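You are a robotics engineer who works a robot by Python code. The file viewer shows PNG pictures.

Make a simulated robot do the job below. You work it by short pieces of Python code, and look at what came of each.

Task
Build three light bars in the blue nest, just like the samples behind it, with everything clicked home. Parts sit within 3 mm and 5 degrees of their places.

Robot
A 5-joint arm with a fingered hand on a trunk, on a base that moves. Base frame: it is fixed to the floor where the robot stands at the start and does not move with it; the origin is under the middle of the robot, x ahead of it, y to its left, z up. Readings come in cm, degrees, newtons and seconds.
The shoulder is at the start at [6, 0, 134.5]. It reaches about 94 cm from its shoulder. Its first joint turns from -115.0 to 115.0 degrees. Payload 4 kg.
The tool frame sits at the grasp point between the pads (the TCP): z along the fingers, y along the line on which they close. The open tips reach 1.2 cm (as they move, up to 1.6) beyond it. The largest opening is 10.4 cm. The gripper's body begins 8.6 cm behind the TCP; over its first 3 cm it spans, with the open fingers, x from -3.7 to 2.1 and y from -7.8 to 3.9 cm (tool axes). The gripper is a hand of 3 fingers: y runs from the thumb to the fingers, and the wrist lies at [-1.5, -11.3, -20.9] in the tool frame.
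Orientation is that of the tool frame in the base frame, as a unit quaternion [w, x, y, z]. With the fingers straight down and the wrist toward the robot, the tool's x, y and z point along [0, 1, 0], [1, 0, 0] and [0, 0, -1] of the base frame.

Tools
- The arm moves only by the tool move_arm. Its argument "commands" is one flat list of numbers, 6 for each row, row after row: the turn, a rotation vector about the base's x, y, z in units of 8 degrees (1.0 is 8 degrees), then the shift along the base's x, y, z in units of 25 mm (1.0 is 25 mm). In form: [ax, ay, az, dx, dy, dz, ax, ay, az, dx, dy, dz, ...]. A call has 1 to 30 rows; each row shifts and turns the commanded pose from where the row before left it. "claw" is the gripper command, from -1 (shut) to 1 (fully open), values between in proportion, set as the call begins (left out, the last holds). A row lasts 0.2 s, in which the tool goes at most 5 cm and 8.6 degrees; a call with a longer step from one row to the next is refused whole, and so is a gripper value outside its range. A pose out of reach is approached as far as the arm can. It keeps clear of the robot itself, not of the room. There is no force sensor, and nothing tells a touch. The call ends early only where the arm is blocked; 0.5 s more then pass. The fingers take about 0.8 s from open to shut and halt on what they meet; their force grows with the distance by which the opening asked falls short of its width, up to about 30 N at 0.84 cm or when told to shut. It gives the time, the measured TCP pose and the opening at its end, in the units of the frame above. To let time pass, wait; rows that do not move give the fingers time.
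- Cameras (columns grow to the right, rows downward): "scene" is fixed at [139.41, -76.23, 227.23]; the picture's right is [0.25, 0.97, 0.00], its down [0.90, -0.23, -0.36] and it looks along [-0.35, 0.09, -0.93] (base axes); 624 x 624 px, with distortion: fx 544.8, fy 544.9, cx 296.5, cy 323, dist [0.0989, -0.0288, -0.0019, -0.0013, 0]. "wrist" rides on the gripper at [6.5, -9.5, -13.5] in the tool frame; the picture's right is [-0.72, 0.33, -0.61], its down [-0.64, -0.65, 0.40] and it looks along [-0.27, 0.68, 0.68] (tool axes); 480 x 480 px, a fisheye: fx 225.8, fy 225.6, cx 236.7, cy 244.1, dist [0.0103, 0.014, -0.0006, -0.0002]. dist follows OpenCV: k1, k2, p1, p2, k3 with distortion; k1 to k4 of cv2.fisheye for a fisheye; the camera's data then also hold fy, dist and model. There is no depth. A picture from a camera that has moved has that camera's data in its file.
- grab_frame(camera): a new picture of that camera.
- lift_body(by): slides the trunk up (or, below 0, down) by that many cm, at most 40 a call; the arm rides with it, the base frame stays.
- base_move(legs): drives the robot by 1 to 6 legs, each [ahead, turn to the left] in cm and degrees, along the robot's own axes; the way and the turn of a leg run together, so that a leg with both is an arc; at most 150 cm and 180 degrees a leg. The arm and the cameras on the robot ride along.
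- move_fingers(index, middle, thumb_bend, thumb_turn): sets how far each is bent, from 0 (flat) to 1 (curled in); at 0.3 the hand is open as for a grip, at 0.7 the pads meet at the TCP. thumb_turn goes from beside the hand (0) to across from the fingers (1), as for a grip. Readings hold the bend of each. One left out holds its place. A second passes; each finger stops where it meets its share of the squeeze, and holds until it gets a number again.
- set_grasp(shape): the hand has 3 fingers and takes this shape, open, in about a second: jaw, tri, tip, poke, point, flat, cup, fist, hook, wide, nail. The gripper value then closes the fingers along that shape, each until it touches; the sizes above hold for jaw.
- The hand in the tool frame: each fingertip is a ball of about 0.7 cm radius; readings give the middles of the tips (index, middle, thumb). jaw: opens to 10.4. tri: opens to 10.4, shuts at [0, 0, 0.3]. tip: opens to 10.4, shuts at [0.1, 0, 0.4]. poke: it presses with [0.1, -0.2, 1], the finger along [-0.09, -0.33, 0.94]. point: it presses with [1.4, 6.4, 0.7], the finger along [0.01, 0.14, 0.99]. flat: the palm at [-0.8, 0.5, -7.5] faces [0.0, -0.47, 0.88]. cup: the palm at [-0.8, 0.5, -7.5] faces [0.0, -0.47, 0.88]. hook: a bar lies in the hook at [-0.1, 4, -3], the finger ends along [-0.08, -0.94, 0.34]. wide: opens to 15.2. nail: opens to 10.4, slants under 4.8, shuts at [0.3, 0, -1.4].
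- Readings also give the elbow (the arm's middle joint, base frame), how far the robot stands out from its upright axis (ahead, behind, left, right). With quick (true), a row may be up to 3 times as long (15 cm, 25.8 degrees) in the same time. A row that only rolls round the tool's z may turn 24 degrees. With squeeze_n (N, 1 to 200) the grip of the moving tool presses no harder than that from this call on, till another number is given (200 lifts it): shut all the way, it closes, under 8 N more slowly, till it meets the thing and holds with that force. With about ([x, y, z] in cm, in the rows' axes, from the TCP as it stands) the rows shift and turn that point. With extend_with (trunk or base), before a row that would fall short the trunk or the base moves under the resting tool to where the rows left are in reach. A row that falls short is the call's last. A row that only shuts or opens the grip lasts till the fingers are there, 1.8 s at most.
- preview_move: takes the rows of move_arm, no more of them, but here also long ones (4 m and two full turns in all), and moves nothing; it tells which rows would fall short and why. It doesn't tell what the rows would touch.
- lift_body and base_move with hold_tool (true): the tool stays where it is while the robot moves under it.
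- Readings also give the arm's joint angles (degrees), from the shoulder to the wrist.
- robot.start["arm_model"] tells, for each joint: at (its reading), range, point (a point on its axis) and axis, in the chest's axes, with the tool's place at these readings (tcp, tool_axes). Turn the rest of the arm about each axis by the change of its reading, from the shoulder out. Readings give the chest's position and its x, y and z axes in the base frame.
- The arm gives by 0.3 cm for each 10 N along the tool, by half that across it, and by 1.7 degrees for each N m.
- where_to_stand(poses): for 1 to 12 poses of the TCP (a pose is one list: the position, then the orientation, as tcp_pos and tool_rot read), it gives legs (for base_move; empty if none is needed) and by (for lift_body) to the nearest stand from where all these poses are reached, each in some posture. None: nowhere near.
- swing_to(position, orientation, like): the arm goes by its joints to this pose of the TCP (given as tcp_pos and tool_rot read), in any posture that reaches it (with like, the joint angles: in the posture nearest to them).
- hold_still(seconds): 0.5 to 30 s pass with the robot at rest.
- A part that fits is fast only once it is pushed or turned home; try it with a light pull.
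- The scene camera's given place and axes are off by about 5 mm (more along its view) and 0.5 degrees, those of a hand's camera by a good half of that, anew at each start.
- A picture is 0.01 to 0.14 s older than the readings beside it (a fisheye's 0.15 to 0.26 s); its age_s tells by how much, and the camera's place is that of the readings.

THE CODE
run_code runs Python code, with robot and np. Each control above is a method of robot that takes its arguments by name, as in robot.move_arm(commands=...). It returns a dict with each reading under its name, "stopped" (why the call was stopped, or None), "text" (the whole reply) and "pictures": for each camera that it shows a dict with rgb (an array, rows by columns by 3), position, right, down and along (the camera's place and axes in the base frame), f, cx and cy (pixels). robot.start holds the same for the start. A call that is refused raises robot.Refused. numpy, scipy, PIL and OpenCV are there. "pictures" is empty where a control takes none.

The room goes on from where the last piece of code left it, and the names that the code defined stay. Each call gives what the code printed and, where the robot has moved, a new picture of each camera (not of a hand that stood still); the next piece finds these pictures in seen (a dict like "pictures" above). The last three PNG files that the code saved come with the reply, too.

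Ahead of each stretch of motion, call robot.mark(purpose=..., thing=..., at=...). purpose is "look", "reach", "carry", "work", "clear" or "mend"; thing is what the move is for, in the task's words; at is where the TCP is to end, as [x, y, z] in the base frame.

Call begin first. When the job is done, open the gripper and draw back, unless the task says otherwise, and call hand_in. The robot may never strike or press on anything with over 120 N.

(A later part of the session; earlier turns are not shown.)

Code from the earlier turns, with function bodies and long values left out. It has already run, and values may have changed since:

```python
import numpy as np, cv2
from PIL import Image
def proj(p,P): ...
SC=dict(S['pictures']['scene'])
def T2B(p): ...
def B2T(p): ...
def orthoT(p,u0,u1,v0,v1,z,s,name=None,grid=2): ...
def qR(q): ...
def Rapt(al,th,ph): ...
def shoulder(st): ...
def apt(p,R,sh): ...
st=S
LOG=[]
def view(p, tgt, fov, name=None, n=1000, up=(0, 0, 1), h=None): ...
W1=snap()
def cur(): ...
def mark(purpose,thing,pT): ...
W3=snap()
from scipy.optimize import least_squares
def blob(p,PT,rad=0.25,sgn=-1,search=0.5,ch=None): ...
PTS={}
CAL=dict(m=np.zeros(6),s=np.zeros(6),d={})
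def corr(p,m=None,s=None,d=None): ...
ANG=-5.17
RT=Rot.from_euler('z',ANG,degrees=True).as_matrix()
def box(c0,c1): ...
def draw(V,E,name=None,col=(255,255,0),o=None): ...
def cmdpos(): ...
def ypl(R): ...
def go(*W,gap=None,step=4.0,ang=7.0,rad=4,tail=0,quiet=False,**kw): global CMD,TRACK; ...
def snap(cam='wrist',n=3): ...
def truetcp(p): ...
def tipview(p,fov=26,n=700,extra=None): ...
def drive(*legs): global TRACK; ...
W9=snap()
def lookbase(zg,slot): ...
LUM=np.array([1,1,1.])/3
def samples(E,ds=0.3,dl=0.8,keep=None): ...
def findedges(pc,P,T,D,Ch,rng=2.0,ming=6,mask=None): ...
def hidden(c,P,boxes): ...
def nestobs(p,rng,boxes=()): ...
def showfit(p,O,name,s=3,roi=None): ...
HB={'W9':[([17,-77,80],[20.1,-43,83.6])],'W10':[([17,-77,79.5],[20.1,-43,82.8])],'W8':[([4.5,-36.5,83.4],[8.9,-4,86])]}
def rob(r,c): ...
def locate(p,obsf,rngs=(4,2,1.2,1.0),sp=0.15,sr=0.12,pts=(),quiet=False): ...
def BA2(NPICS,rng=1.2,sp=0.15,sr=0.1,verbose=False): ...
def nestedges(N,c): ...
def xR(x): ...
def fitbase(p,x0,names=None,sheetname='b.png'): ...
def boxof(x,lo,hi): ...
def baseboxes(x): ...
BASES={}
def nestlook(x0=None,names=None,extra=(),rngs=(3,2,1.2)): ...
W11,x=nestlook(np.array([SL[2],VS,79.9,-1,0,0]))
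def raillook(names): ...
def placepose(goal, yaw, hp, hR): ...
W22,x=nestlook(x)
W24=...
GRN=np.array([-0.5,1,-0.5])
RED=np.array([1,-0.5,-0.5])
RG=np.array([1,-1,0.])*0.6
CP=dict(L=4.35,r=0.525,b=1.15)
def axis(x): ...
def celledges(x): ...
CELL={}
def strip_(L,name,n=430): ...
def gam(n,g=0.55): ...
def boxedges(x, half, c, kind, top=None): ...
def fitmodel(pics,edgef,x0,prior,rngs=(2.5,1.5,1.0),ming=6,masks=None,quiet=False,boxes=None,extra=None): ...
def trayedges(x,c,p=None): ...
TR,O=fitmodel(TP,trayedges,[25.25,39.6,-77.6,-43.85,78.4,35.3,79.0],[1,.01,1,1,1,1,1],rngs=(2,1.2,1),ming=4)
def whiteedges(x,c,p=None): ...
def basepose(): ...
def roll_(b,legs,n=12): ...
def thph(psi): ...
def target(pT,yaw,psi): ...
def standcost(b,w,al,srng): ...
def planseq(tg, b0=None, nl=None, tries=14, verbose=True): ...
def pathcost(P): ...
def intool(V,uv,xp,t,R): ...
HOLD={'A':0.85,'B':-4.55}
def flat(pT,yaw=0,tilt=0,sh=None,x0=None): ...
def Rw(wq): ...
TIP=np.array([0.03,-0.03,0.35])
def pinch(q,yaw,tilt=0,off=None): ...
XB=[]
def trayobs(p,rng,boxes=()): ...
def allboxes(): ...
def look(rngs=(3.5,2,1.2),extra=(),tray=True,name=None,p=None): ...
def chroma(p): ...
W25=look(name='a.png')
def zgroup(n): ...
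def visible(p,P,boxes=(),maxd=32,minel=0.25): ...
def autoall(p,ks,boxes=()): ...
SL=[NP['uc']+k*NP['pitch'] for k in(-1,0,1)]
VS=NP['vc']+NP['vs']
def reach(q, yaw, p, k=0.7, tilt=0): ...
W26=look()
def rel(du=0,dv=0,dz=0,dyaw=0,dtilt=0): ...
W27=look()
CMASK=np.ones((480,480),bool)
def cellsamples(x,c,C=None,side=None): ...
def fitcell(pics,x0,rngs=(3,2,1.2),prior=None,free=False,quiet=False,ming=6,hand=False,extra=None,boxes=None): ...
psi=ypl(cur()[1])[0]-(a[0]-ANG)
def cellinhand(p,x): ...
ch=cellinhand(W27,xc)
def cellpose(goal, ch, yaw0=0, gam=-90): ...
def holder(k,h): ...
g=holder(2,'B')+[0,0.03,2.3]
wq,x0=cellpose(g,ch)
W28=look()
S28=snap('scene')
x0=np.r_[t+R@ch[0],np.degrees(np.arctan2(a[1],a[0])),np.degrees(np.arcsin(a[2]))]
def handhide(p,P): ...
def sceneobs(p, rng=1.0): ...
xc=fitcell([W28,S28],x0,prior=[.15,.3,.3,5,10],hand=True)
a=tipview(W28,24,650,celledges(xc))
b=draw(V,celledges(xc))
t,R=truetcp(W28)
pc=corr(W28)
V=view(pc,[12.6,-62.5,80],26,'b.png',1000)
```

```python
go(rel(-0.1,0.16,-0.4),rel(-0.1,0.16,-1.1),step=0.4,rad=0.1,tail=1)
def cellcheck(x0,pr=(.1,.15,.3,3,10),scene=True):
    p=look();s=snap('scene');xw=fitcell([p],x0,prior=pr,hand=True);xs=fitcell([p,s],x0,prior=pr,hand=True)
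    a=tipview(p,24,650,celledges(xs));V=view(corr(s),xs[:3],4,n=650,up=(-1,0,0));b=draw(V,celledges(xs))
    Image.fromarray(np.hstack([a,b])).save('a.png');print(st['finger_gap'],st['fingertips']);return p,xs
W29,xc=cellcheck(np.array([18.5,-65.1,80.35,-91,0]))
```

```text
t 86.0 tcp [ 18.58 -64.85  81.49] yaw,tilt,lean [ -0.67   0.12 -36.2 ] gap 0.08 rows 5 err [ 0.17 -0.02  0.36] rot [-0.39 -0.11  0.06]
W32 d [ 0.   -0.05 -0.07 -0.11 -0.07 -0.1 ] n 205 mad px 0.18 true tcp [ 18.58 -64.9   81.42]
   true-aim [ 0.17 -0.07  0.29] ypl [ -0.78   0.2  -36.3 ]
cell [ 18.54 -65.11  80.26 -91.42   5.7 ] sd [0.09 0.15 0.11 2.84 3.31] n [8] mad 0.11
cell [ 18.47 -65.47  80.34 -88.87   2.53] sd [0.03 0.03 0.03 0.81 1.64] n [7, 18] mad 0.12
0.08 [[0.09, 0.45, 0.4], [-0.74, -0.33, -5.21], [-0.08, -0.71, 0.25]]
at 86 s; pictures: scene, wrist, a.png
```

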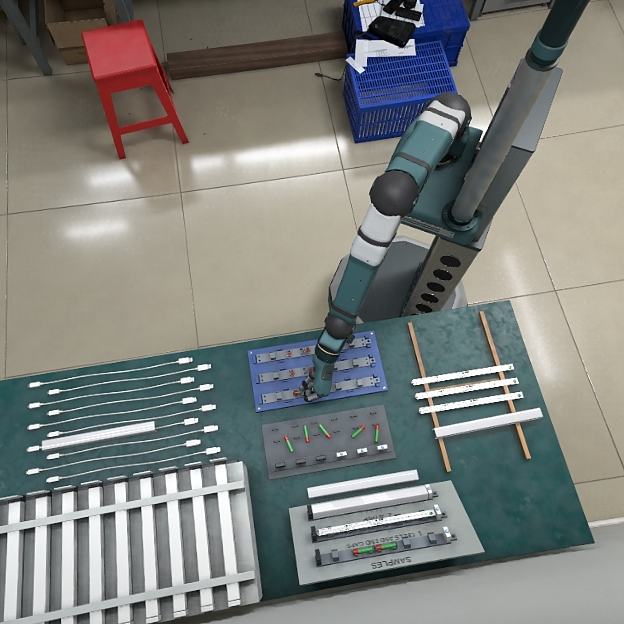

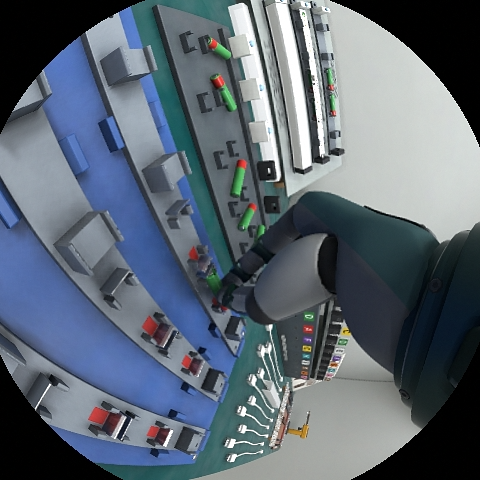

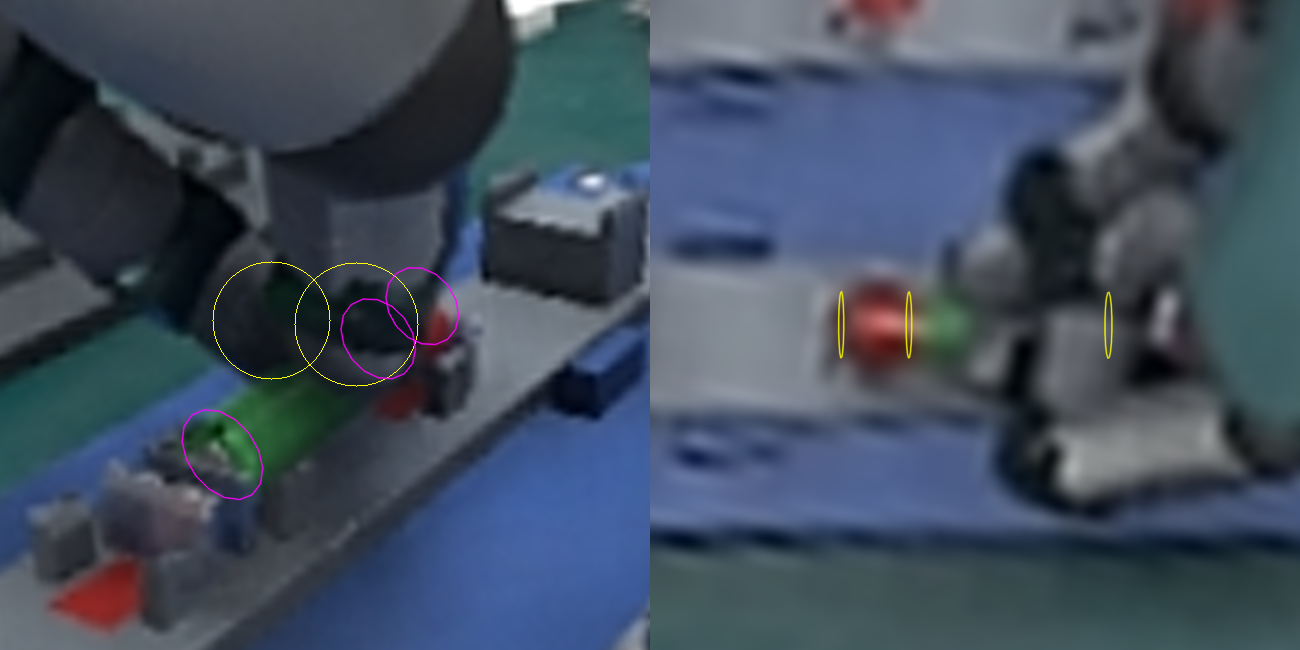

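```python
mark('look','first cell',[18.4,-64.5,83.3])
go(rel(0,0.3,2.2),step=1.2,tail=1)
W30,xc=cellcheck(np.array([18.5,-65.1,80.1,-90,0]),pr=(.05,.15,.3,2,10))
V=view(corr(W30),[18.5,-65,80.3],20,'b.png',1000)
```

```text
t 87.2 tcp [ 18.28 -64.51  83.25] yaw,tilt,lean [ -0.78   0.03 -35.43] gap 0.0 rows 4 err [-0.13  0.02 -0.08] rot [ 0.13 -0.03 -0.04]
W34 d [ 0.07 -0.19 -0.02 -0.12 -0.12 -0.13] n 225 mad px 0.17 true tcp [ 18.35 -64.7   83.23]
   true-aim [-0.06 -0.16 -0.11] ypl [ -0.9    0.15 -35.55]
cell [ 18.49 -65.48  80.1  -86.7    2.43] sd [0.04 0.07 0.05 0.55 0.72] n [34] mad 0.25
cell [ 18.45 -65.43  80.14 -86.68   2.29] sd [0.02 0.02 0.02 0.52 0.68] n [34, 24] mad 0.21
0.0 [[0.2, 0.19, 0.31], [-0.78, -0.31, -5.79], [0.0, -0.48, 0.18]]
at 87 s; pictures: scene, wrist, a.png, b.png
```

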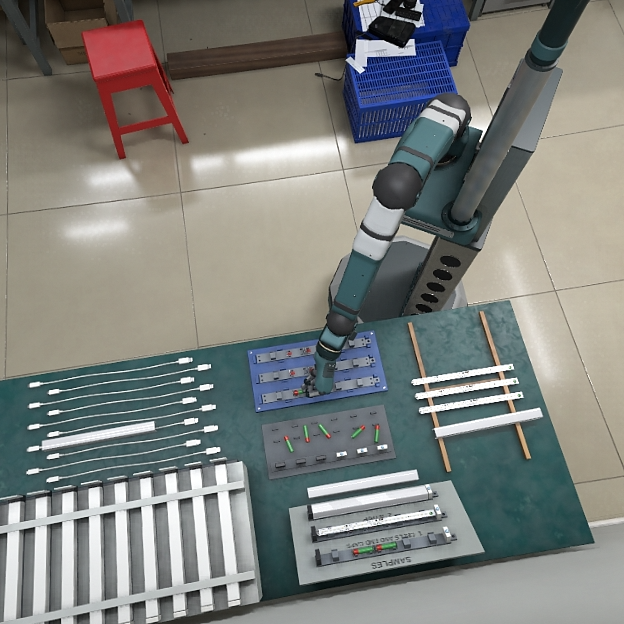

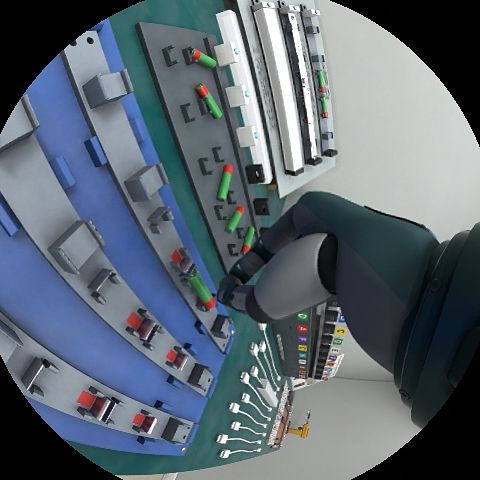

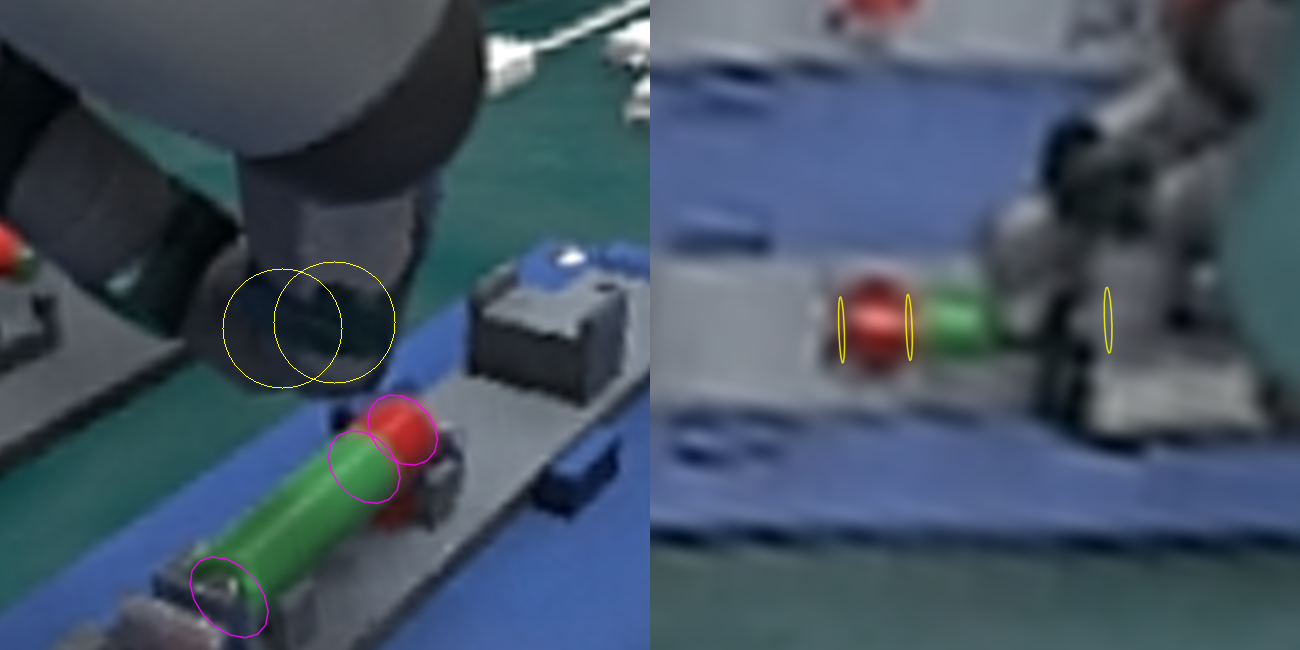

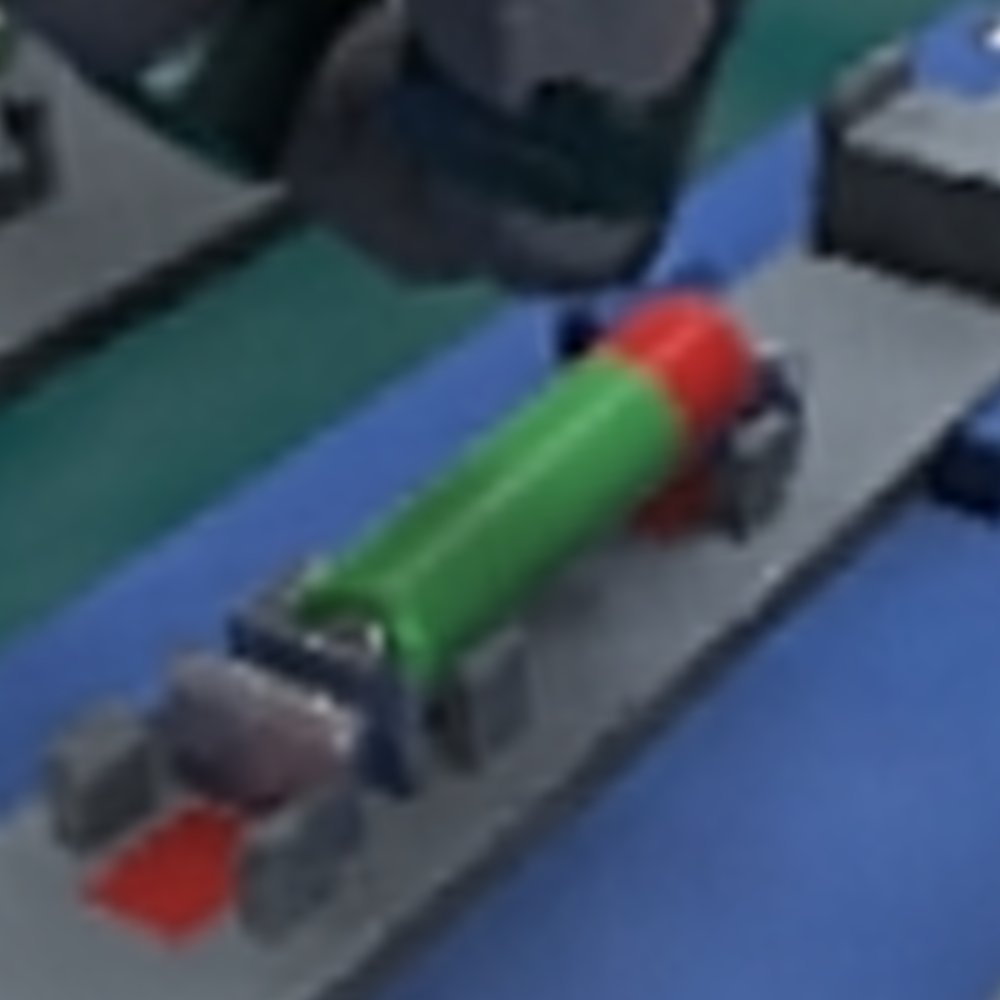

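```python
S30=LOG[-1]
for pics in([W30],[W30,S30]):
    xc=fitcell(pics,[18.49,-65.4,80.3,-90,8],prior=(.01,.5,.5,.3,20),hand=True,boxes=[([17.7,-62.8,79],[19.3,-62.55,80.4]),([17.6,-63.7,79],[17.95,-63,80.15]),([17.6,-67.1,79],[17.95,-66.5,80.15])])
V=view(corr(W30),[18.5,-65,80.3],20,n=1000);o=draw(V,celledges(xc))
c=holder(2,'B');print(c,PTS['n2Ln'])
E=np.r_[box(c+[-.7,2.33,0],c+[.7,2.48,1.0]),box(c+[-.7,-2.48,0],c+[.7,-2.33,1.0]),box(c+[-.85,1.35,0],c+[-.56,1.95,.7]),box(c+[-.85,-1.95,0],c+[-.56,-1.35,.7]),box(c+[-.7,3.07-0.15,0],c+[.7,3.07,1.0]),box(c+[-1.3,-6,0],c+[1.3,6,0])]
draw(V,E,'a.png',col=(0,255,255),o=o);
V=view(corr(W30),[12.6,-62.5,80],26,n=1000);c=holder(1,'B');draw(V,E+c-holder(2,'B'),'b.png',col=(0,255,255));
```

```text
cell [ 18.49 -65.37  80.09 -89.81   5.75] sd [0.01 0.03 0.02 0.29 0.64] n [30] mad 0.32
cell [ 18.49 -65.45  80.09 -89.81   5.08] sd [0.01 0.02 0.01 0.28 0.55] n [30, 24] mad 0.21
[ 18.49 -65.09  79.43] [ 17.89 -75.51  79.43]
at 87 s; pictures: a.png, b.png
```

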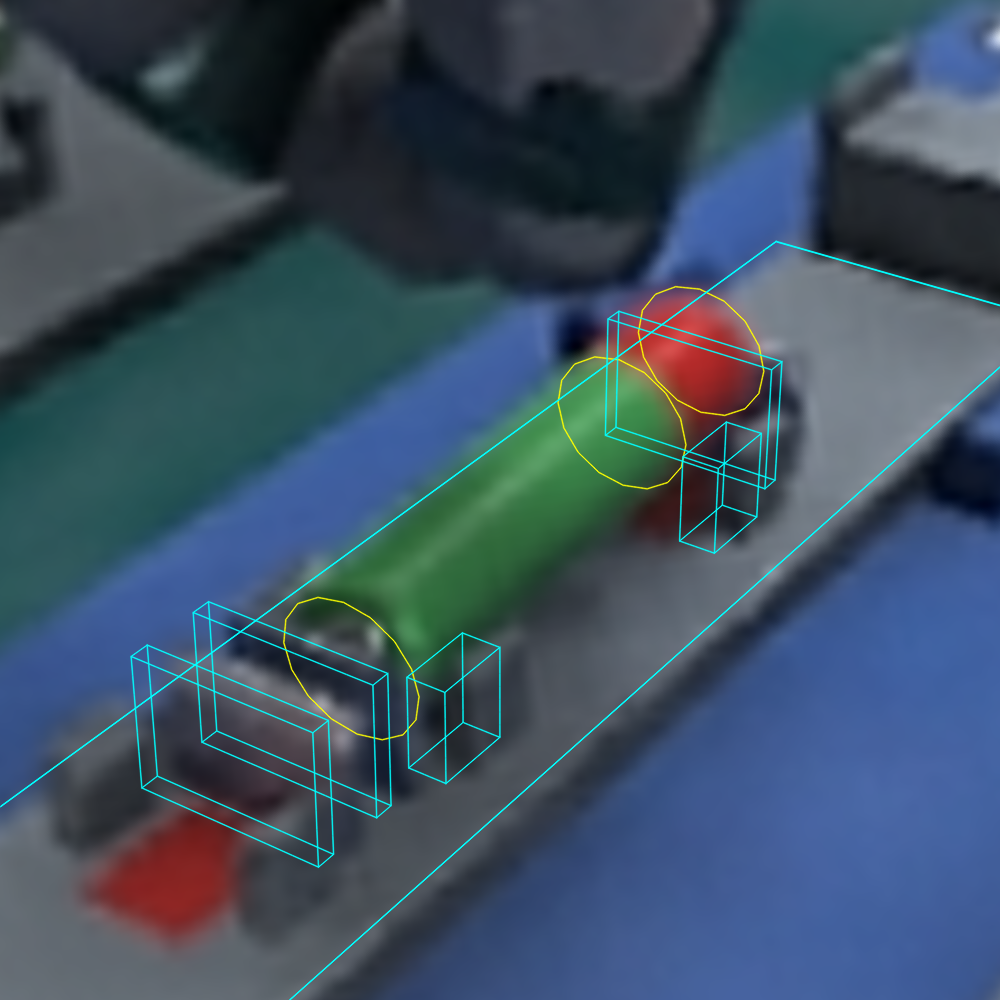

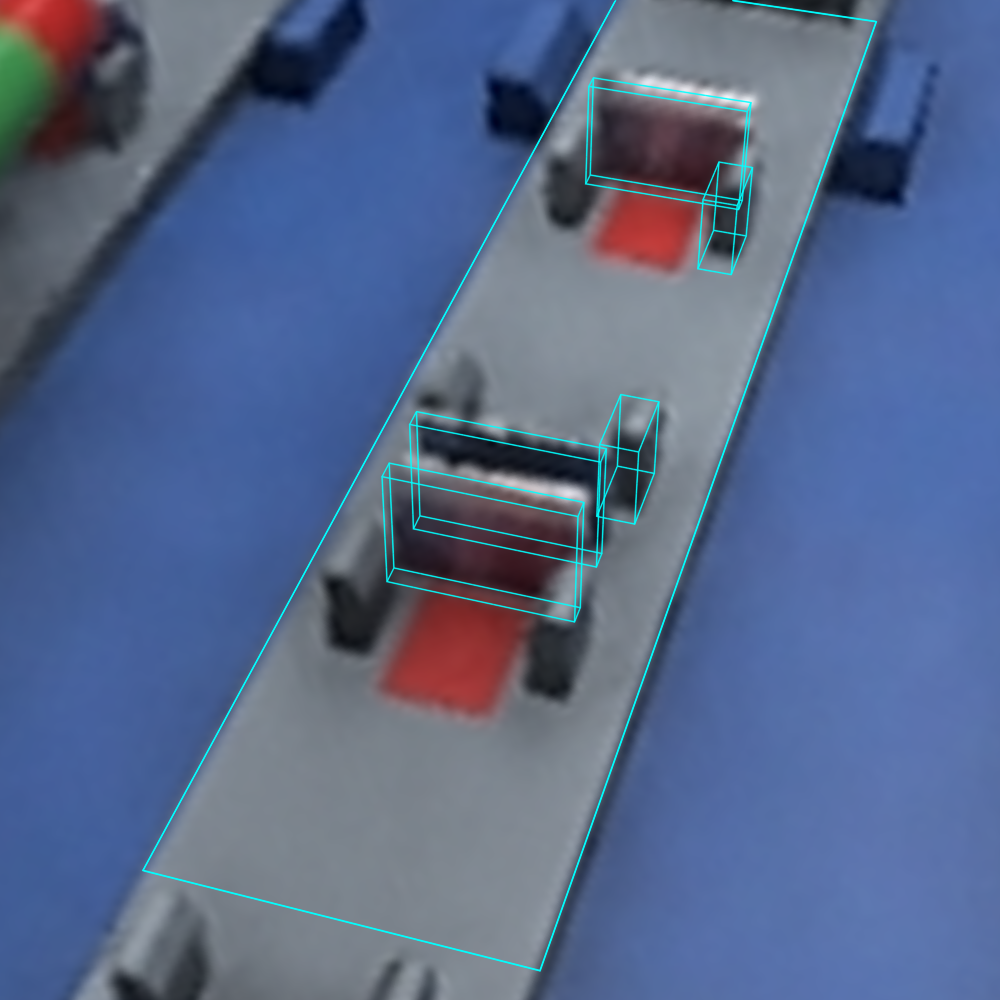

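```python
mark('work','first cell',[18.6,-65.9,81.4])
SHUT=np.array([0.1,-0.12,0.25])
def zstep(wq,dz): return [wq[0],wq[1],wq[2]+dz,wq[3],wq[4]]
wq=pinch([18.5,-65.95,81.3],-0.8,off=SHUT);print(np.array(wq))
go(zstep(wq,0.9),zstep(wq,-0.7),step=0.6,rad=0.4,tail=2)
W31=look();print(st['fingertips'])
mark('clear','first cell',[18,-64,84])
go(zstep(wq,1.5),[wq[0],wq[1]+1.5,wq[2]+3,wq[3],wq[4]],step=1.5,rad=1,tail=1)
W32=look();S32=snap('scene')
BX=lambda c:[(c+[-.8,2.2,-.4],c+[.8,2.6,1.0]),(c+[-.9,1.3,-.4],c+[-.55,2.0,.72]),(c+[-.9,-2.1,-.4],c+[-.55,-1.4,.72]),(c+[.55,1.3,-.4],c+[.9,2.0,.72]),(c+[.55,-2.1,-.4],c+[.9,-1.4,.72]),(c+[-.8,-2.6,-.4],c+[.8,-2.2,1.0])]
xc=fitcell([W32,S32],[18.47,-65.35,80.05,-90,2],prior=(.02,.5,.5,.3,20),hand=True,boxes=BX(np.array([18.47,-65.3,79.43])))
V=view(corr(W32),[18.5,-65,80.3],20,n=1000);o=draw(V,celledges(xc),'a.png')
```

```text
[ 18.62 -65.88  81.56  50.08  50.91]
t 89.4 tcp [ 18.78 -65.95  81.16] yaw,tilt,lean [ -0.73  -0.02 -36.56] gap 0.09 rows 9 err [ 0.16 -0.06  0.3 ] rot [-0.03  0.02  0.07]
W36 d [ 0.08 -0.09 -0.02 -0.07 -0.01 -0.03] n 193 mad px 0.15 true tcp [ 18.85 -66.04  81.14]
   true-aim [ 0.23 -0.16  0.28] ypl [ -0.75  -0.   -36.63]
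[[0.14, 0.35, 0.3], [-0.82, -0.32, -5.61], [-0.1, -0.49, 0.2]]
t 90.6 tcp [ 18.5  -64.32  84.6 ] yaw,tilt,lean [  0.02  -0.09 -36.54] gap 0.0 rows 5 err [-0.12  0.06  0.04] rot [-0.01  0.09 -0.2 ]
W37 d [ 0.03 -0.13 -0.2  -0.06 -0.2  -0.16] n 231 mad px 0.17 true tcp [ 18.53 -64.46  84.4 ]
   true-aim [-0.09 -0.08 -0.16] ypl [ -0.14   0.11 -36.6 ]
cell [ 18.48 -65.39  79.93 -89.81  -0.66] sd [0.01 0.02 0.02 0.28 0.61] n [28, 23] mad 0.24
at 91 s; pictures: scene, wrist, a.png
```

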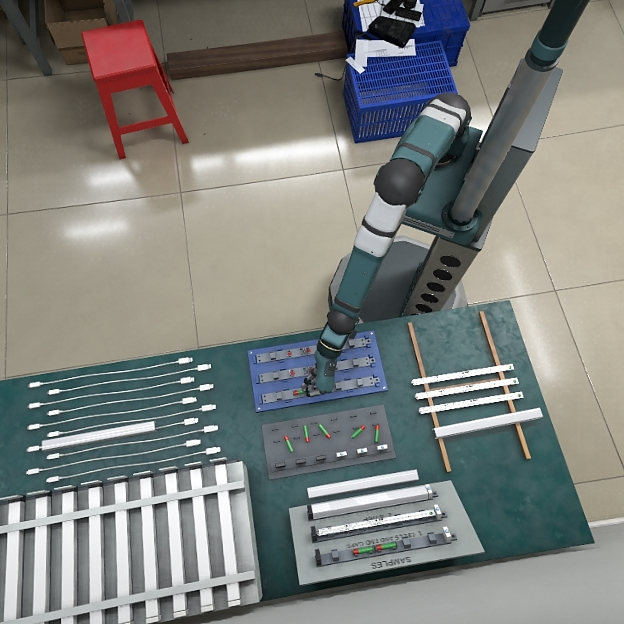

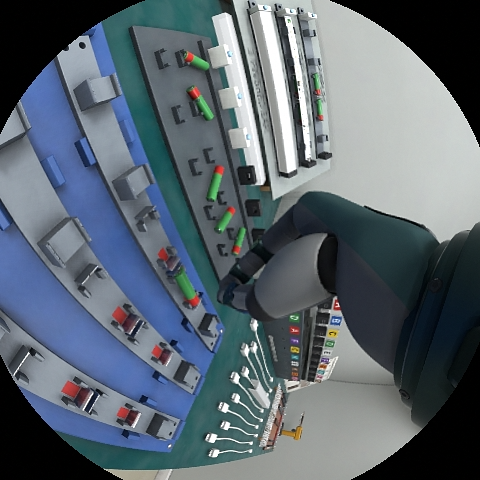

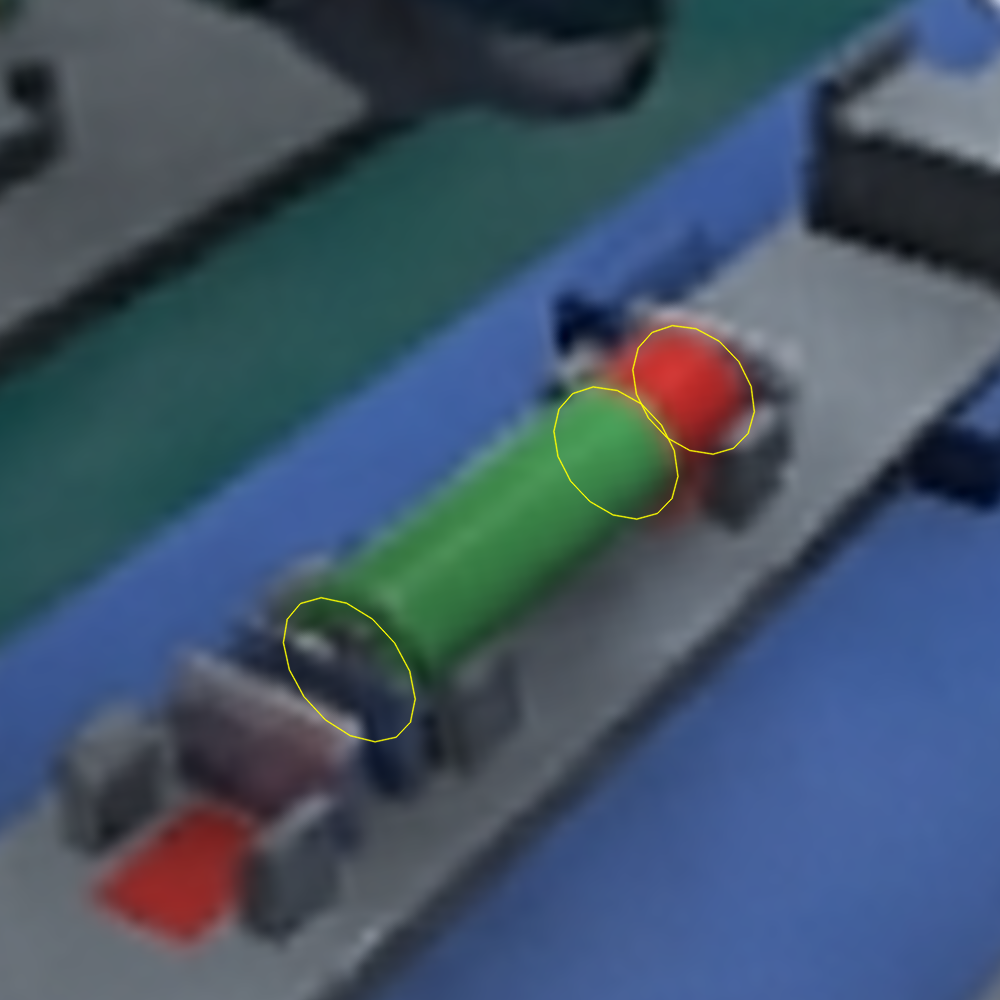

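```python
BP=dict(w=1.3,L=15.6,rA0=-0.3,rw=0.42,dB=5.4,p0=-10.9,p1=5.6,p2=11.7,pl=0.72,pw=1.05,ph=1.25,plA=-1.5,plA2=3.3)
BLUE=np.array([1.,0,-1.]);GREY=np.array([-1,0.5,0.5])
STATE={k:dict(A=False,B=False,W=False,K=False,S=False,C=False) for k in range(3)};STATE[2]['B']=True
def baseedges(xb,c,B=None,S=None):
    B=B or BP;S=S or {};R=xR(xb);o=xb[:3];cl=R.T@(c-o);E=[]
    def add(A,Bq,D,Ch,ok): E.append((R@np.array(A,float)+o,R@np.array(Bq,float)+o,R@np.array(D,float),Ch,bool(ok)))
    for s in(-1,1):
        for a,b in((-14.3,-10),(-7.5,7.3),(9.7,14.3)):
            mid=np.array([s*B['w'],(a+b)/2,0]);d=cl-mid;f=s*d[0]/np.linalg.norm(d)
            add([s*B['w'],a,0],[s*B['w'],b,0],[s,0,0],BLUE,f<-0.05);add([s*B['w'],a,0],[s*B['w'],b,0],[s,0,-1],LUM,f>0.25)
    for h,dv in(('A',0),('B',-B['dB'])):
        if S.get(h) or S.get('S'): 
            for i in range(3): add([0,0,0],[0,1,0],[1,0,0],LUM,False)
            continue
        v=B['rA0']+dv;add([-.3,v,0],[.3,v,0],[0,1,0],RED,True)
        for s in(-1,1): add([s*B['rw'],v-.45,0],[s*B['rw'],v-.1,0],[s,0,0],RED,True)
    for k in('p0','p1','p2'):
        for s in(-1,1):
            v=B[k]+s*B['pl'];d=cl-[0,v,0];f=s*d[1]/np.linalg.norm(d)
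            add([-.85,v,0],[.85,v,0],[0,0,1],LUM,f>0.3 and not S.get('S'));add([-.7,v,B['ph']],[.7,v,B['ph']],[0,0,-1],LUM,f>0.3 and not S.get('S'))
            d=cl-[s*B['pw'],B[k],0];f=s*d[0]/np.linalg.norm(d)
            add([s*B['pw'],B[k]-.55,0],[s*B['pw'],B[k]+.55,0],[0,0,1],LUM,f>0.3)
    return E
def ownboxes(k,xb=None):
    xb=BASES[k] if xb is None else xb;S=STATE[k];bx=[boxof(xb,[-1.05,BP[a]-.7,0],[1.05,BP[a]+.7,1.2]) for a in('p0','p1','p2')]
    bx+=[boxof(xb,[s*1.0-.08,BP[a]-.7,0],[s*1.0+.08,BP[a]+.7,1.85]) for a in('p0','p1','p2') for s in(-1,1)]
    for h in 'AB':
        v=HOLD[h];bx+=[boxof(xb,[-.7,v+s*2.4-.1,0],[.7,v+s*2.4+.1,1.0]) for s in(-1,1)]+[boxof(xb,[a*.72-.15,v+s*1.7-.3,0],[a*.72+.15,v+s*1.7+.3,.7]) for s in(-1,1) for a in(-1,1)]
        if S[h]: bx.append(boxof(xb,[-.5,v-2.2,0],[.5,v+2.2,1.05]))
    if S['W']: bx.append(boxof(xb,[-1.3,14.4,0],[1.3,15.5,2.6]))
    if S['K']: bx.append(boxof(xb,[-1.3,-15.5,0],[1.3,-14.4,2.4]))
    if S['S']: bx.append(boxof(xb,[-.95,-14.3,1.2],[.95,14.3,1.6]))
    if S['C']: bx.append(boxof(xb,[-1.3,-14.4,0],[1.3,14.4,2.4]))
    return bx
for k in range(3):
    R_=(PTS['n%dRn'%k]+PTS['n%dRf'%k])/2;L_=(PTS['n%dLn'%k]+PTS['n%dLf'%k])/2;BASES[k]=np.r_[(R_+L_)/2,0,0,-np.degrees((R_-L_)[0]/(R_-L_)[1])];print(BASES[k],np.linalg.norm(R_-L_))
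keys=['w','rA0','rw','dB','p0','p1','p2','pl','pw','ph']
def ef(x,c,p): return sum([baseedges(BASES[k],c,{**BP,**dict(zip(keys,x))}) for k in range(3)],[])
bx=sum([ownboxes(k) for k in range(3)],[])
pp=[W24,W25,W26,W27,W28]
x,O=fitmodel(pp,ef,[BP[k] for k in keys],[.1,.3,.1,.2,.3,.3,.3,.1,.1,.3],rngs=(3,2,1.2,1),boxes=[(np.array(a)+.05,np.array(b)-.05) for a,b in bx]);BP.update(zip(keys,x));print(BP)
Image.fromarray(np.hstack([showfit(W24,[O[0]],None,3,(30,170,260,420)),showfit(W28,[O[4]],None,3,(20,190,250,440))])).save('a.png')
```

```text
[  6.79 -60.5   79.43   0.     0.    -0.18] 29.962282587627527
[ 12.61 -60.55  79.43   0.     0.    -0.1 ] 29.931124059285093
[ 18.49 -60.54  79.43   0.     0.    -0.01] 29.942136998740057
fit [  1.3   -0.35   0.4    5.41 -11.04   5.59  11.59   0.64   1.02   1.12] sd [0.   0.01 0.01 0.02 0.01 0.02 0.02 0.01 0.01 0.  ] n [143, 174, 153, 197, 120] mad 0.13
{'w': np.float64(1.3042096828974958), 'L': 15.6, 'rA0': np.float64(-0.3485403598095195), 'rw': np.float64(0.40398328404681944), 'dB': np.float64(5.409210126220996), 'p0': np.float64(-11.0382778925372), 'p1': np.float64(5.594726322933105), 'p2': np.float64(11.5850290564284), 'pl': np.float64(0.6447346231568328), 'pw': np.float64(1.0245752666337375), 'ph': np.float64(1.1205341206600588), 'plA': -1.5, 'plA2': 3.3}
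at 91 s; pictures: a.png
```

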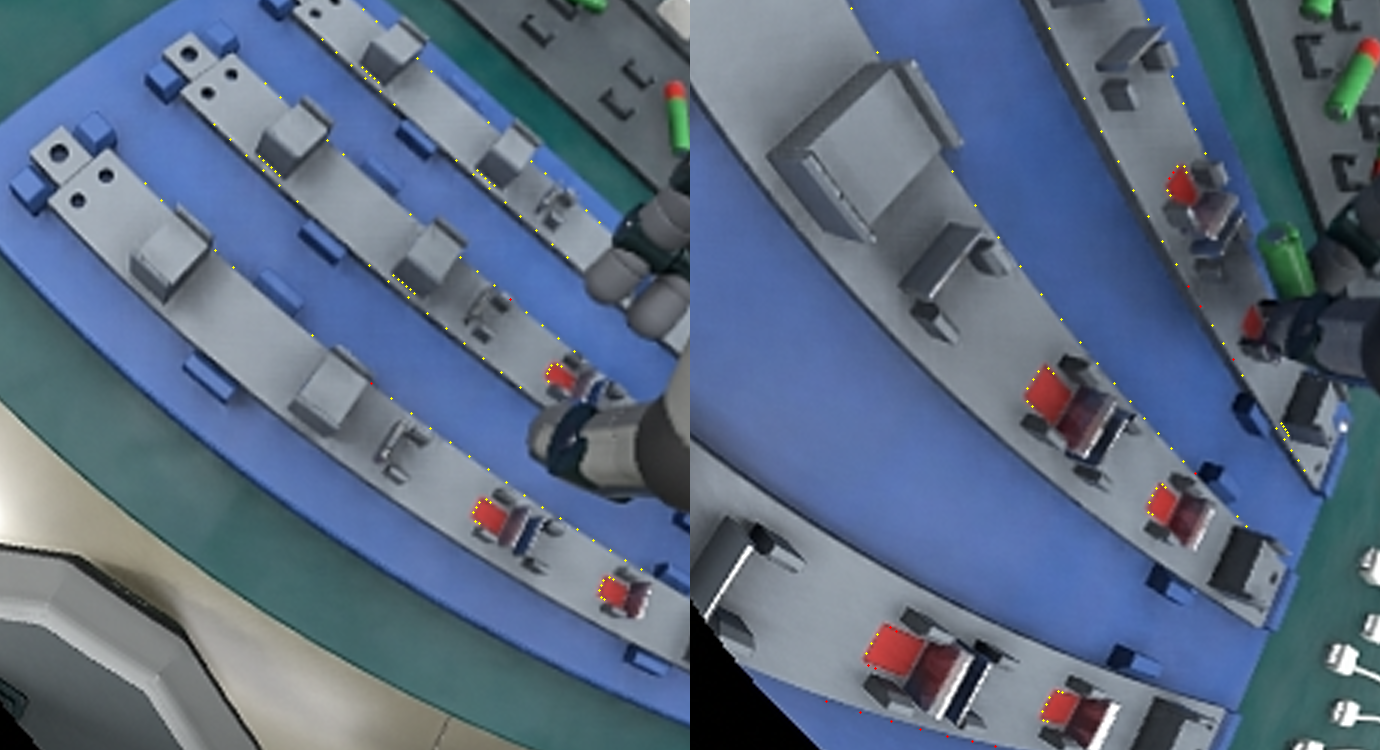

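```python
BM=dict(t=[0,16.57,0],Rn=[-0.6,14.97,0],Rf=[0.6,14.97,0],Ln=[-0.6,-14.97,0],Lf=[0.6,-14.97,0])
def shrink(bx,m=0.1): return [(np.array(a)+np.minimum(m,(np.array(b)-a)*0.3)*[1,1,0],np.array(b)-np.minimum(m,(np.array(b)-a)*0.3)) for a,b in bx]
def allboxes(): return XB+shrink(sum([ownboxes(k) for k in range(3)],[]))
def slabs(): return [boxof(BASES[k],[-1.32,-15.6,-.55],[1.32,17.2,-0.02]) for k in range(3)]
def look(p=None,extra=(),rngs=(3.5,2,1.2),name=None,update=True,bs=(0.03,0.08,0.1),quiet=False):
    p=p or snap();bx=allboxes()+list(extra);HB[p['id']]=bx+slabs();B0={k:BASES[k].copy() for k in BASES};z=np.r_[CAL['d'].get(p['id'],np.zeros(6)),np.zeros(9)]
    def xb(z,k): return B0[k]+[z[6+3*k],z[7+3*k],0,0,0,z[8+3*k]]
    for rng in rngs:
        CAL['d'][p['id']]=z[:6];pc=corr(p);c=B2T(pc['position']);O=[nestobs(p,rng,bx+slabs()),trayobs(p,rng,bx)];OB=[];HO=[]
        for k in range(3):
            x=xb(z,k);P,T,D,Ch,K=samples(baseedges(x,c,S=STATE[k]));q,n,ok=findedges(pc,P,T,D,Ch,rng);ok&=~hidden(c,P+[0,0,0.02],bx)
            OB.append(dict(P=P,M=(P-x[:3])@xR(x),q=q,n=n,ok=ok))
            for nm,m in BM.items():
                g=xR(x)@m+x[:3]
                if nm[0]=='R' and STATE[k]['W'] or nm[0]=='L' and STATE[k]['K']: continue
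                if rng<3 and visible(p,g,bx,30,0.3) and not hidden(c,g+np.array([[.3,0,.05],[-.3,0,.05],[0,.3,.05],[0,-.3,.05]]),bx).any():
                    HO.append((k,np.array(m),blob(pc,g,0.3 if nm=='t' else 0.24,-1,0.25)[0]))
        def res(z):
            pc=corr(p,d=z[:6]);r=[rob((((proj(pc,T2B(o['P']))-o['q'])*o['n']).sum(1))[o['ok']],0.4*rng)/(0.4,0.8)[i] for i,o in enumerate(O)]
            for k,o in enumerate(OB):
                x=xb(z,k);r.append(rob((((proj(pc,T2B(o['M']@xR(x).T+x[:3]))-o['q'])*o['n']).sum(1))[o['ok']],0.4*rng)/0.4)
            for k,m,uv in HO:
                x=xb(z,k);r.append(rob(proj(pc,T2B(xR(x)@m+x[:3]))-uv,0.5)/0.12)
            return np.concatenate(r+[z[:3]/0.15,z[3:6]/0.12,z[6:]/np.tile(bs,3)])
        s=least_squares(res,z);z=s.x
    CAL['d'][p['id']]=z[:6];sd=np.sqrt(np.diag(np.linalg.inv(s.jac.T@s.jac)))
    for k,o in enumerate(OB): x=xb(z,k);o['P']=o['M']@xR(x).T+x[:3]
    p['bases']={k:xb(z,k) for k in range(3)}
    if update: BASES.update(p['bases'])
    if not quiet:
        print(p['id'],'d',z[:6],'sd',sd[:3],'holes',len(HO),'mad %.2f'%(np.median(abs(s.fun))*0.4),'bases',[xb(z,k)[[0,1,5]].round(2).tolist() for k in range(3)])
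        if p is LOG[-1] or p is LOG[-2]: print('   true tcp',truetcp(p)[0],'true-aim',truetcp(p)[0]-B2T(cmdpos()),'ypl',ypl(RT@truetcp(p)[1]))
    if name: showfit(p,O+OB,name,2)
    return p
def ef(x,c,p): return sum([baseedges(BASES[k],c,{**BP,**dict(zip(keys,x))}) for k in range(3)],[])
STATE[2]['B']=False
for it in range(2):
    for p in pp: look(p,update=False,bs=(0.003,0.003,0.003),quiet=True)
    x,O=fitmodel(pp,ef,[BP[k] for k in keys],[.1,.3,.1,.2,.3,.3,.3,.1,.1,.3],rngs=(2,1.2,1),boxes=allboxes());BP.update(zip(keys,map(float,x)))
TR,O=fitmodel([SC,W1,W3,W9,W11,W24,W25,W26,W27,W28],trayedges,TR+[0,0,0,0,0.15,0,0.1],[1,.01,1,1,1,1,1],rngs=(2,1.2,1),ming=4)
for p in pp: look(p,update=False)
STATE[2]['B']=True
for p in(W30,W31,W32): look(p,name='a.png')
```

```text
fit [  1.3   -0.33   0.4    5.43 -11.05   5.58  11.58   0.64   1.02   1.13] sd [0.   0.01 0.01 0.02 0.   0.02 0.02 0.01 0.01 0.  ] n [157, 174, 151, 196, 167] mad 0.08
fit [  1.3   -0.32   0.4    5.43 -11.05   5.57  11.58   0.64   1.02   1.13] sd [0.   0.01 0.01 0.02 0.   0.02 0.02 0.01 0.01 0.  ] n [157, 176, 154, 197, 162] mad 0.08
fit [ 25.21  39.6  -77.59 -43.44  78.48  35.7   79.04] sd [0.01 0.01 0.01 0.01 0.01 0.02 0.01] n [65, 138, 129, 82, 80, 83, 86, 78, 116, 104] mad 0.13
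W24 d [-0.11  0.01 -0.05 -0.16 -0.    0.21] sd [0.01 0.02 0.01] holes 9 mad 0.06 bases [[6.79, -60.49, -0.19], [12.61, -60.54, -0.11], [18.49, -60.54, 0.0]]
W27 d [ 0.08 -0.01 -0.01 -0.01 -0.07 -0.01] sd [0.01 0.01 0.01] holes 4 mad 0.07 bases [[6.81, -60.49, -0.18], [12.63, -60.54, -0.16], [18.49, -60.55, 0.0]]
W28 d [ 0.04 -0.2   0.01  0.12 -0.14 -0.07] sd [0.01 0.01 0.01] holes 4 mad 0.08 bases [[6.81, -60.52, -0.17], [12.63, -60.55, -0.14], [18.5, -60.55, -0.02]]
W29 d [ 0.09 -0.11 -0.18 -0.05 -0.13  0.09] sd [0.01 0.01 0.02] holes 4 mad 0.10 bases [[6.78, -60.46, -0.21], [12.6, -60.52, -0.09], [18.5, -60.54, 0.03]]
W30 d [-0.01  0.16  0.    0.16  0.05  0.1 ] sd [0.01 0.02 0.01] holes 4 mad 0.08 bases [[6.8, -60.46, -0.26], [12.6, -60.53, -0.1], [18.47, -60.52, -0.01]]
W34 d [ 0.07 -0.01  0.02 -0.1  -0.05  0.04] sd [0.01 0.02 0.01] holes 4 mad 0.08 bases [[6.79, -60.48, -0.24], [12.6, -60.53, -0.06], [18.42, -60.53, 0.06]]
W36 d [ 0.07  0.   -0.   -0.05 -0.03  0.07] sd [0.01 0.02 0.01] holes 3 mad 0.08 bases [[6.79, -60.48, -0.2], [12.59, -60.52, -0.09], [18.45, -60.52, 0.01]]
W37 d [ 0.02  0.01 -0.16  0.03 -0.1   0.01] sd [0.01 0.02 0.01] holes 5 mad 0.06 bases [[6.79, -60.48, -0.19], [12.61, -60.54, -0.08], [18.42, -60.54, 0.05]]
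   true tcp [ 18.53 -64.31  84.44] true-aim [-0.09  0.06 -0.12] ypl [  0.03   0.01 -36.51]
at 91 s; pictures: scene, wrist, a.png
```

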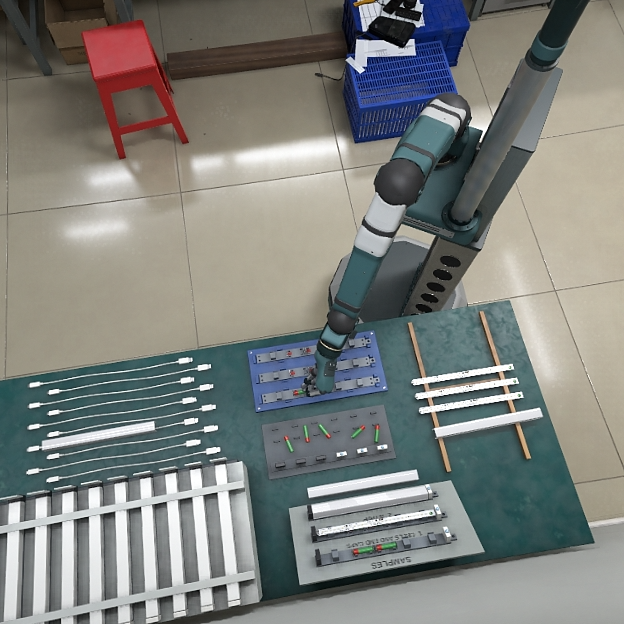

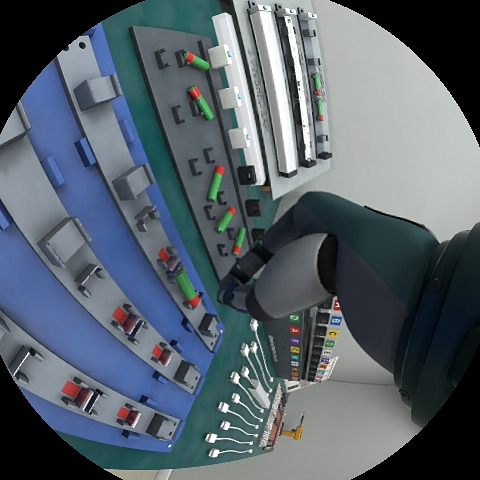

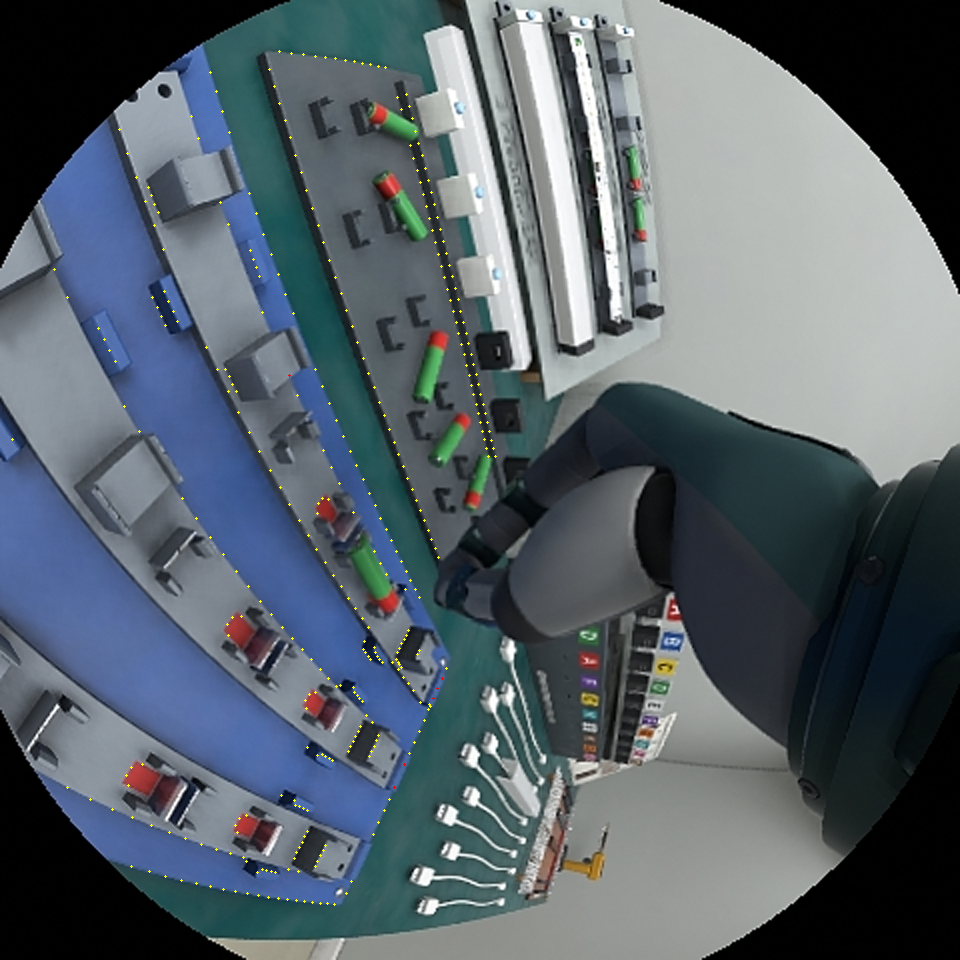

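```python
for pics in([W32],[W32,S32]): xc=fitcell(pics,[18.42,-65.25,80.0,-90,0],prior=(.02,.5,.5,.3,20),hand=True,boxes=BX(np.array([18.42,-65.2,79.43])))
xc=fitcell([W30],[18.42,-65.25,80.0,-90,4],prior=(.02,.5,.5,.3,20),hand=True,boxes=BX(np.array([18.42,-65.2,79.43])))
for pics in([W28],[W28,S28]): fitcell(pics,[18.5,-65.1,81.5,-90,0],prior=[.1,.3,.3,3,10],hand=True)
print(truetcp(W28)[0])
a=orthoT(corr(W32),10.5,14.8,-69,-56,79.43,100,grid=0.5);b=orthoT(corr(W27),10.5,14.8,-69,-56,79.43,100,grid=0.5);c=orthoT(corr(W22),10.5,14.8,-69,-56,79.43,100,grid=0.5)
Image.fromarray(np.vstack([a,b])).save('a.png');print(B2T(corr(W32)['position']),B2T(corr(W27)['position']))
```

```text
cell [ 18.43 -65.11  80.02 -89.86  -0.2 ] sd [0.02 0.04 0.03 0.29 0.65] n [28] mad 0.28
cell [ 18.47 -65.3   79.94 -89.7   -1.94] sd [0.01 0.02 0.02 0.29 0.6 ] n [29, 23] mad 0.32
cell [ 18.43 -65.06  80.2  -89.81   6.54] sd [0.02 0.04 0.02 0.29 0.68] n [30] mad 0.29
cell [ 18.6  -64.99  81.53 -91.22  -0.92] sd [0.08 0.1  0.06 2.57 2.14] n [16] mad 0.11
cell [ 18.76 -65.36  81.4  -96.61   3.34] sd [0.02 0.03 0.03 0.93 1.29] n [14, 19] mad 0.18
[ 18.49 -64.96  82.12]
[  9.19 -51.47  91.28] [ 13.47 -84.42  93.16]
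at 91 s; pictures: a.png
```

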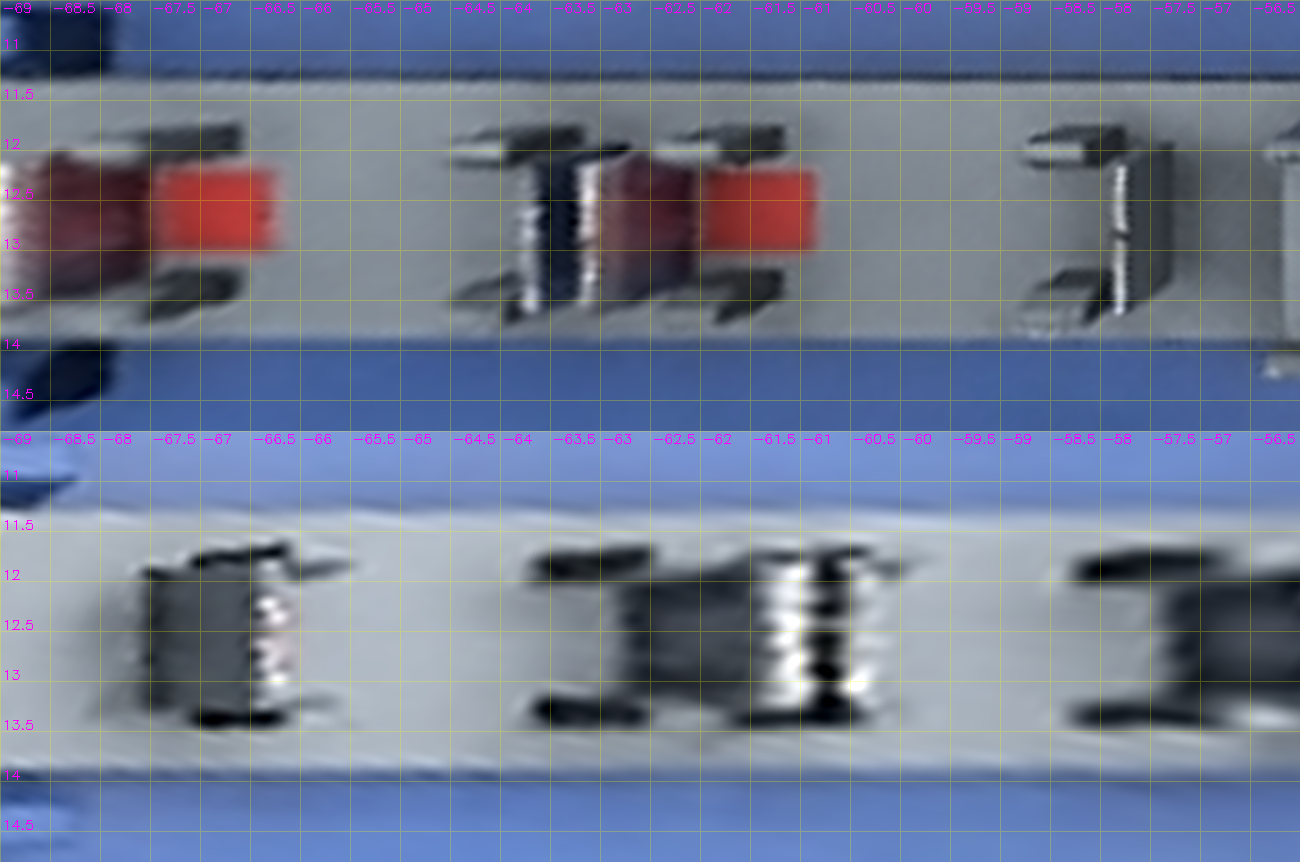

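```python
HOLD={'A':0.81,'B':-4.62}
def holder(k,h): return BASES[k][:3]+xR(BASES[k])@[0,HOLD[h],0]
for k in(2,3,4,5,6):
    pics={2:[W1,W3,W25,W27,W32],3:[W1,W3,W25,W27,W30,W32],4:[W1,W3,W24,W27,W28,W30,W32],5:[W1,W3,W11,W24,W27,W28,W30,W32],6:[W1,W3,W11,W24,W27,W28,W30,W32]}[k]
    CELL[k]=fitcell(pics+[SC],CELL[k],rngs=(2,1.2,1))
o=orthoT(corr(W32),24,39,-78,-43,78.55,38,grid=1);o2=orthoT(corr(W27),24,39,-78,-43,78.55,38,grid=1);Image.fromarray(np.vstack([o,o2])).save('a.png')
V=view(corr(W28),[30.5,-53,79],50,n=1300,h=800);o=V['rgb'].copy()
for k in(4,5,6): draw(V,celledges(CELL[k]),o=o)
Image.fromarray(o).save('b.png')
```

```text
cell [ 31.5  -71.05  79.18 194.13  -0.41] sd [0.01 0.01 0.01 0.26 0.34] n [38, 39, 16, 37, 9, 42] mad 0.23
cell [ 29.7  -65.93  79.15  -0.37  -0.56] sd [0.01 0.01 0.01 0.27 0.24] n [41, 39, 24, 39, 39, 39, 39] mad 0.24
cell [ 29.79 -60.99  79.16  29.27  -0.68] sd [0.01 0.01 0.01 0.32 0.24] n [38, 42, 36, 35, 34, 37, 37, 42] mad 0.22
cell [ 31.4  -52.02  79.19 121.01  -1.56] sd [0.02 0.01 0.01 0.26 0.21] n [38, 38, 38, 40, 35, 37, 37, 38, 36] mad 0.24
cell [ 32.81 -47.16  79.12 161.62  -1.19] sd [0.02 0.01 0.01 0.21 0.2 ] n [28, 25, 35, 38, 39, 34, 36, 35, 32] mad 0.28
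at 91 s; pictures: a.png, b.png
```

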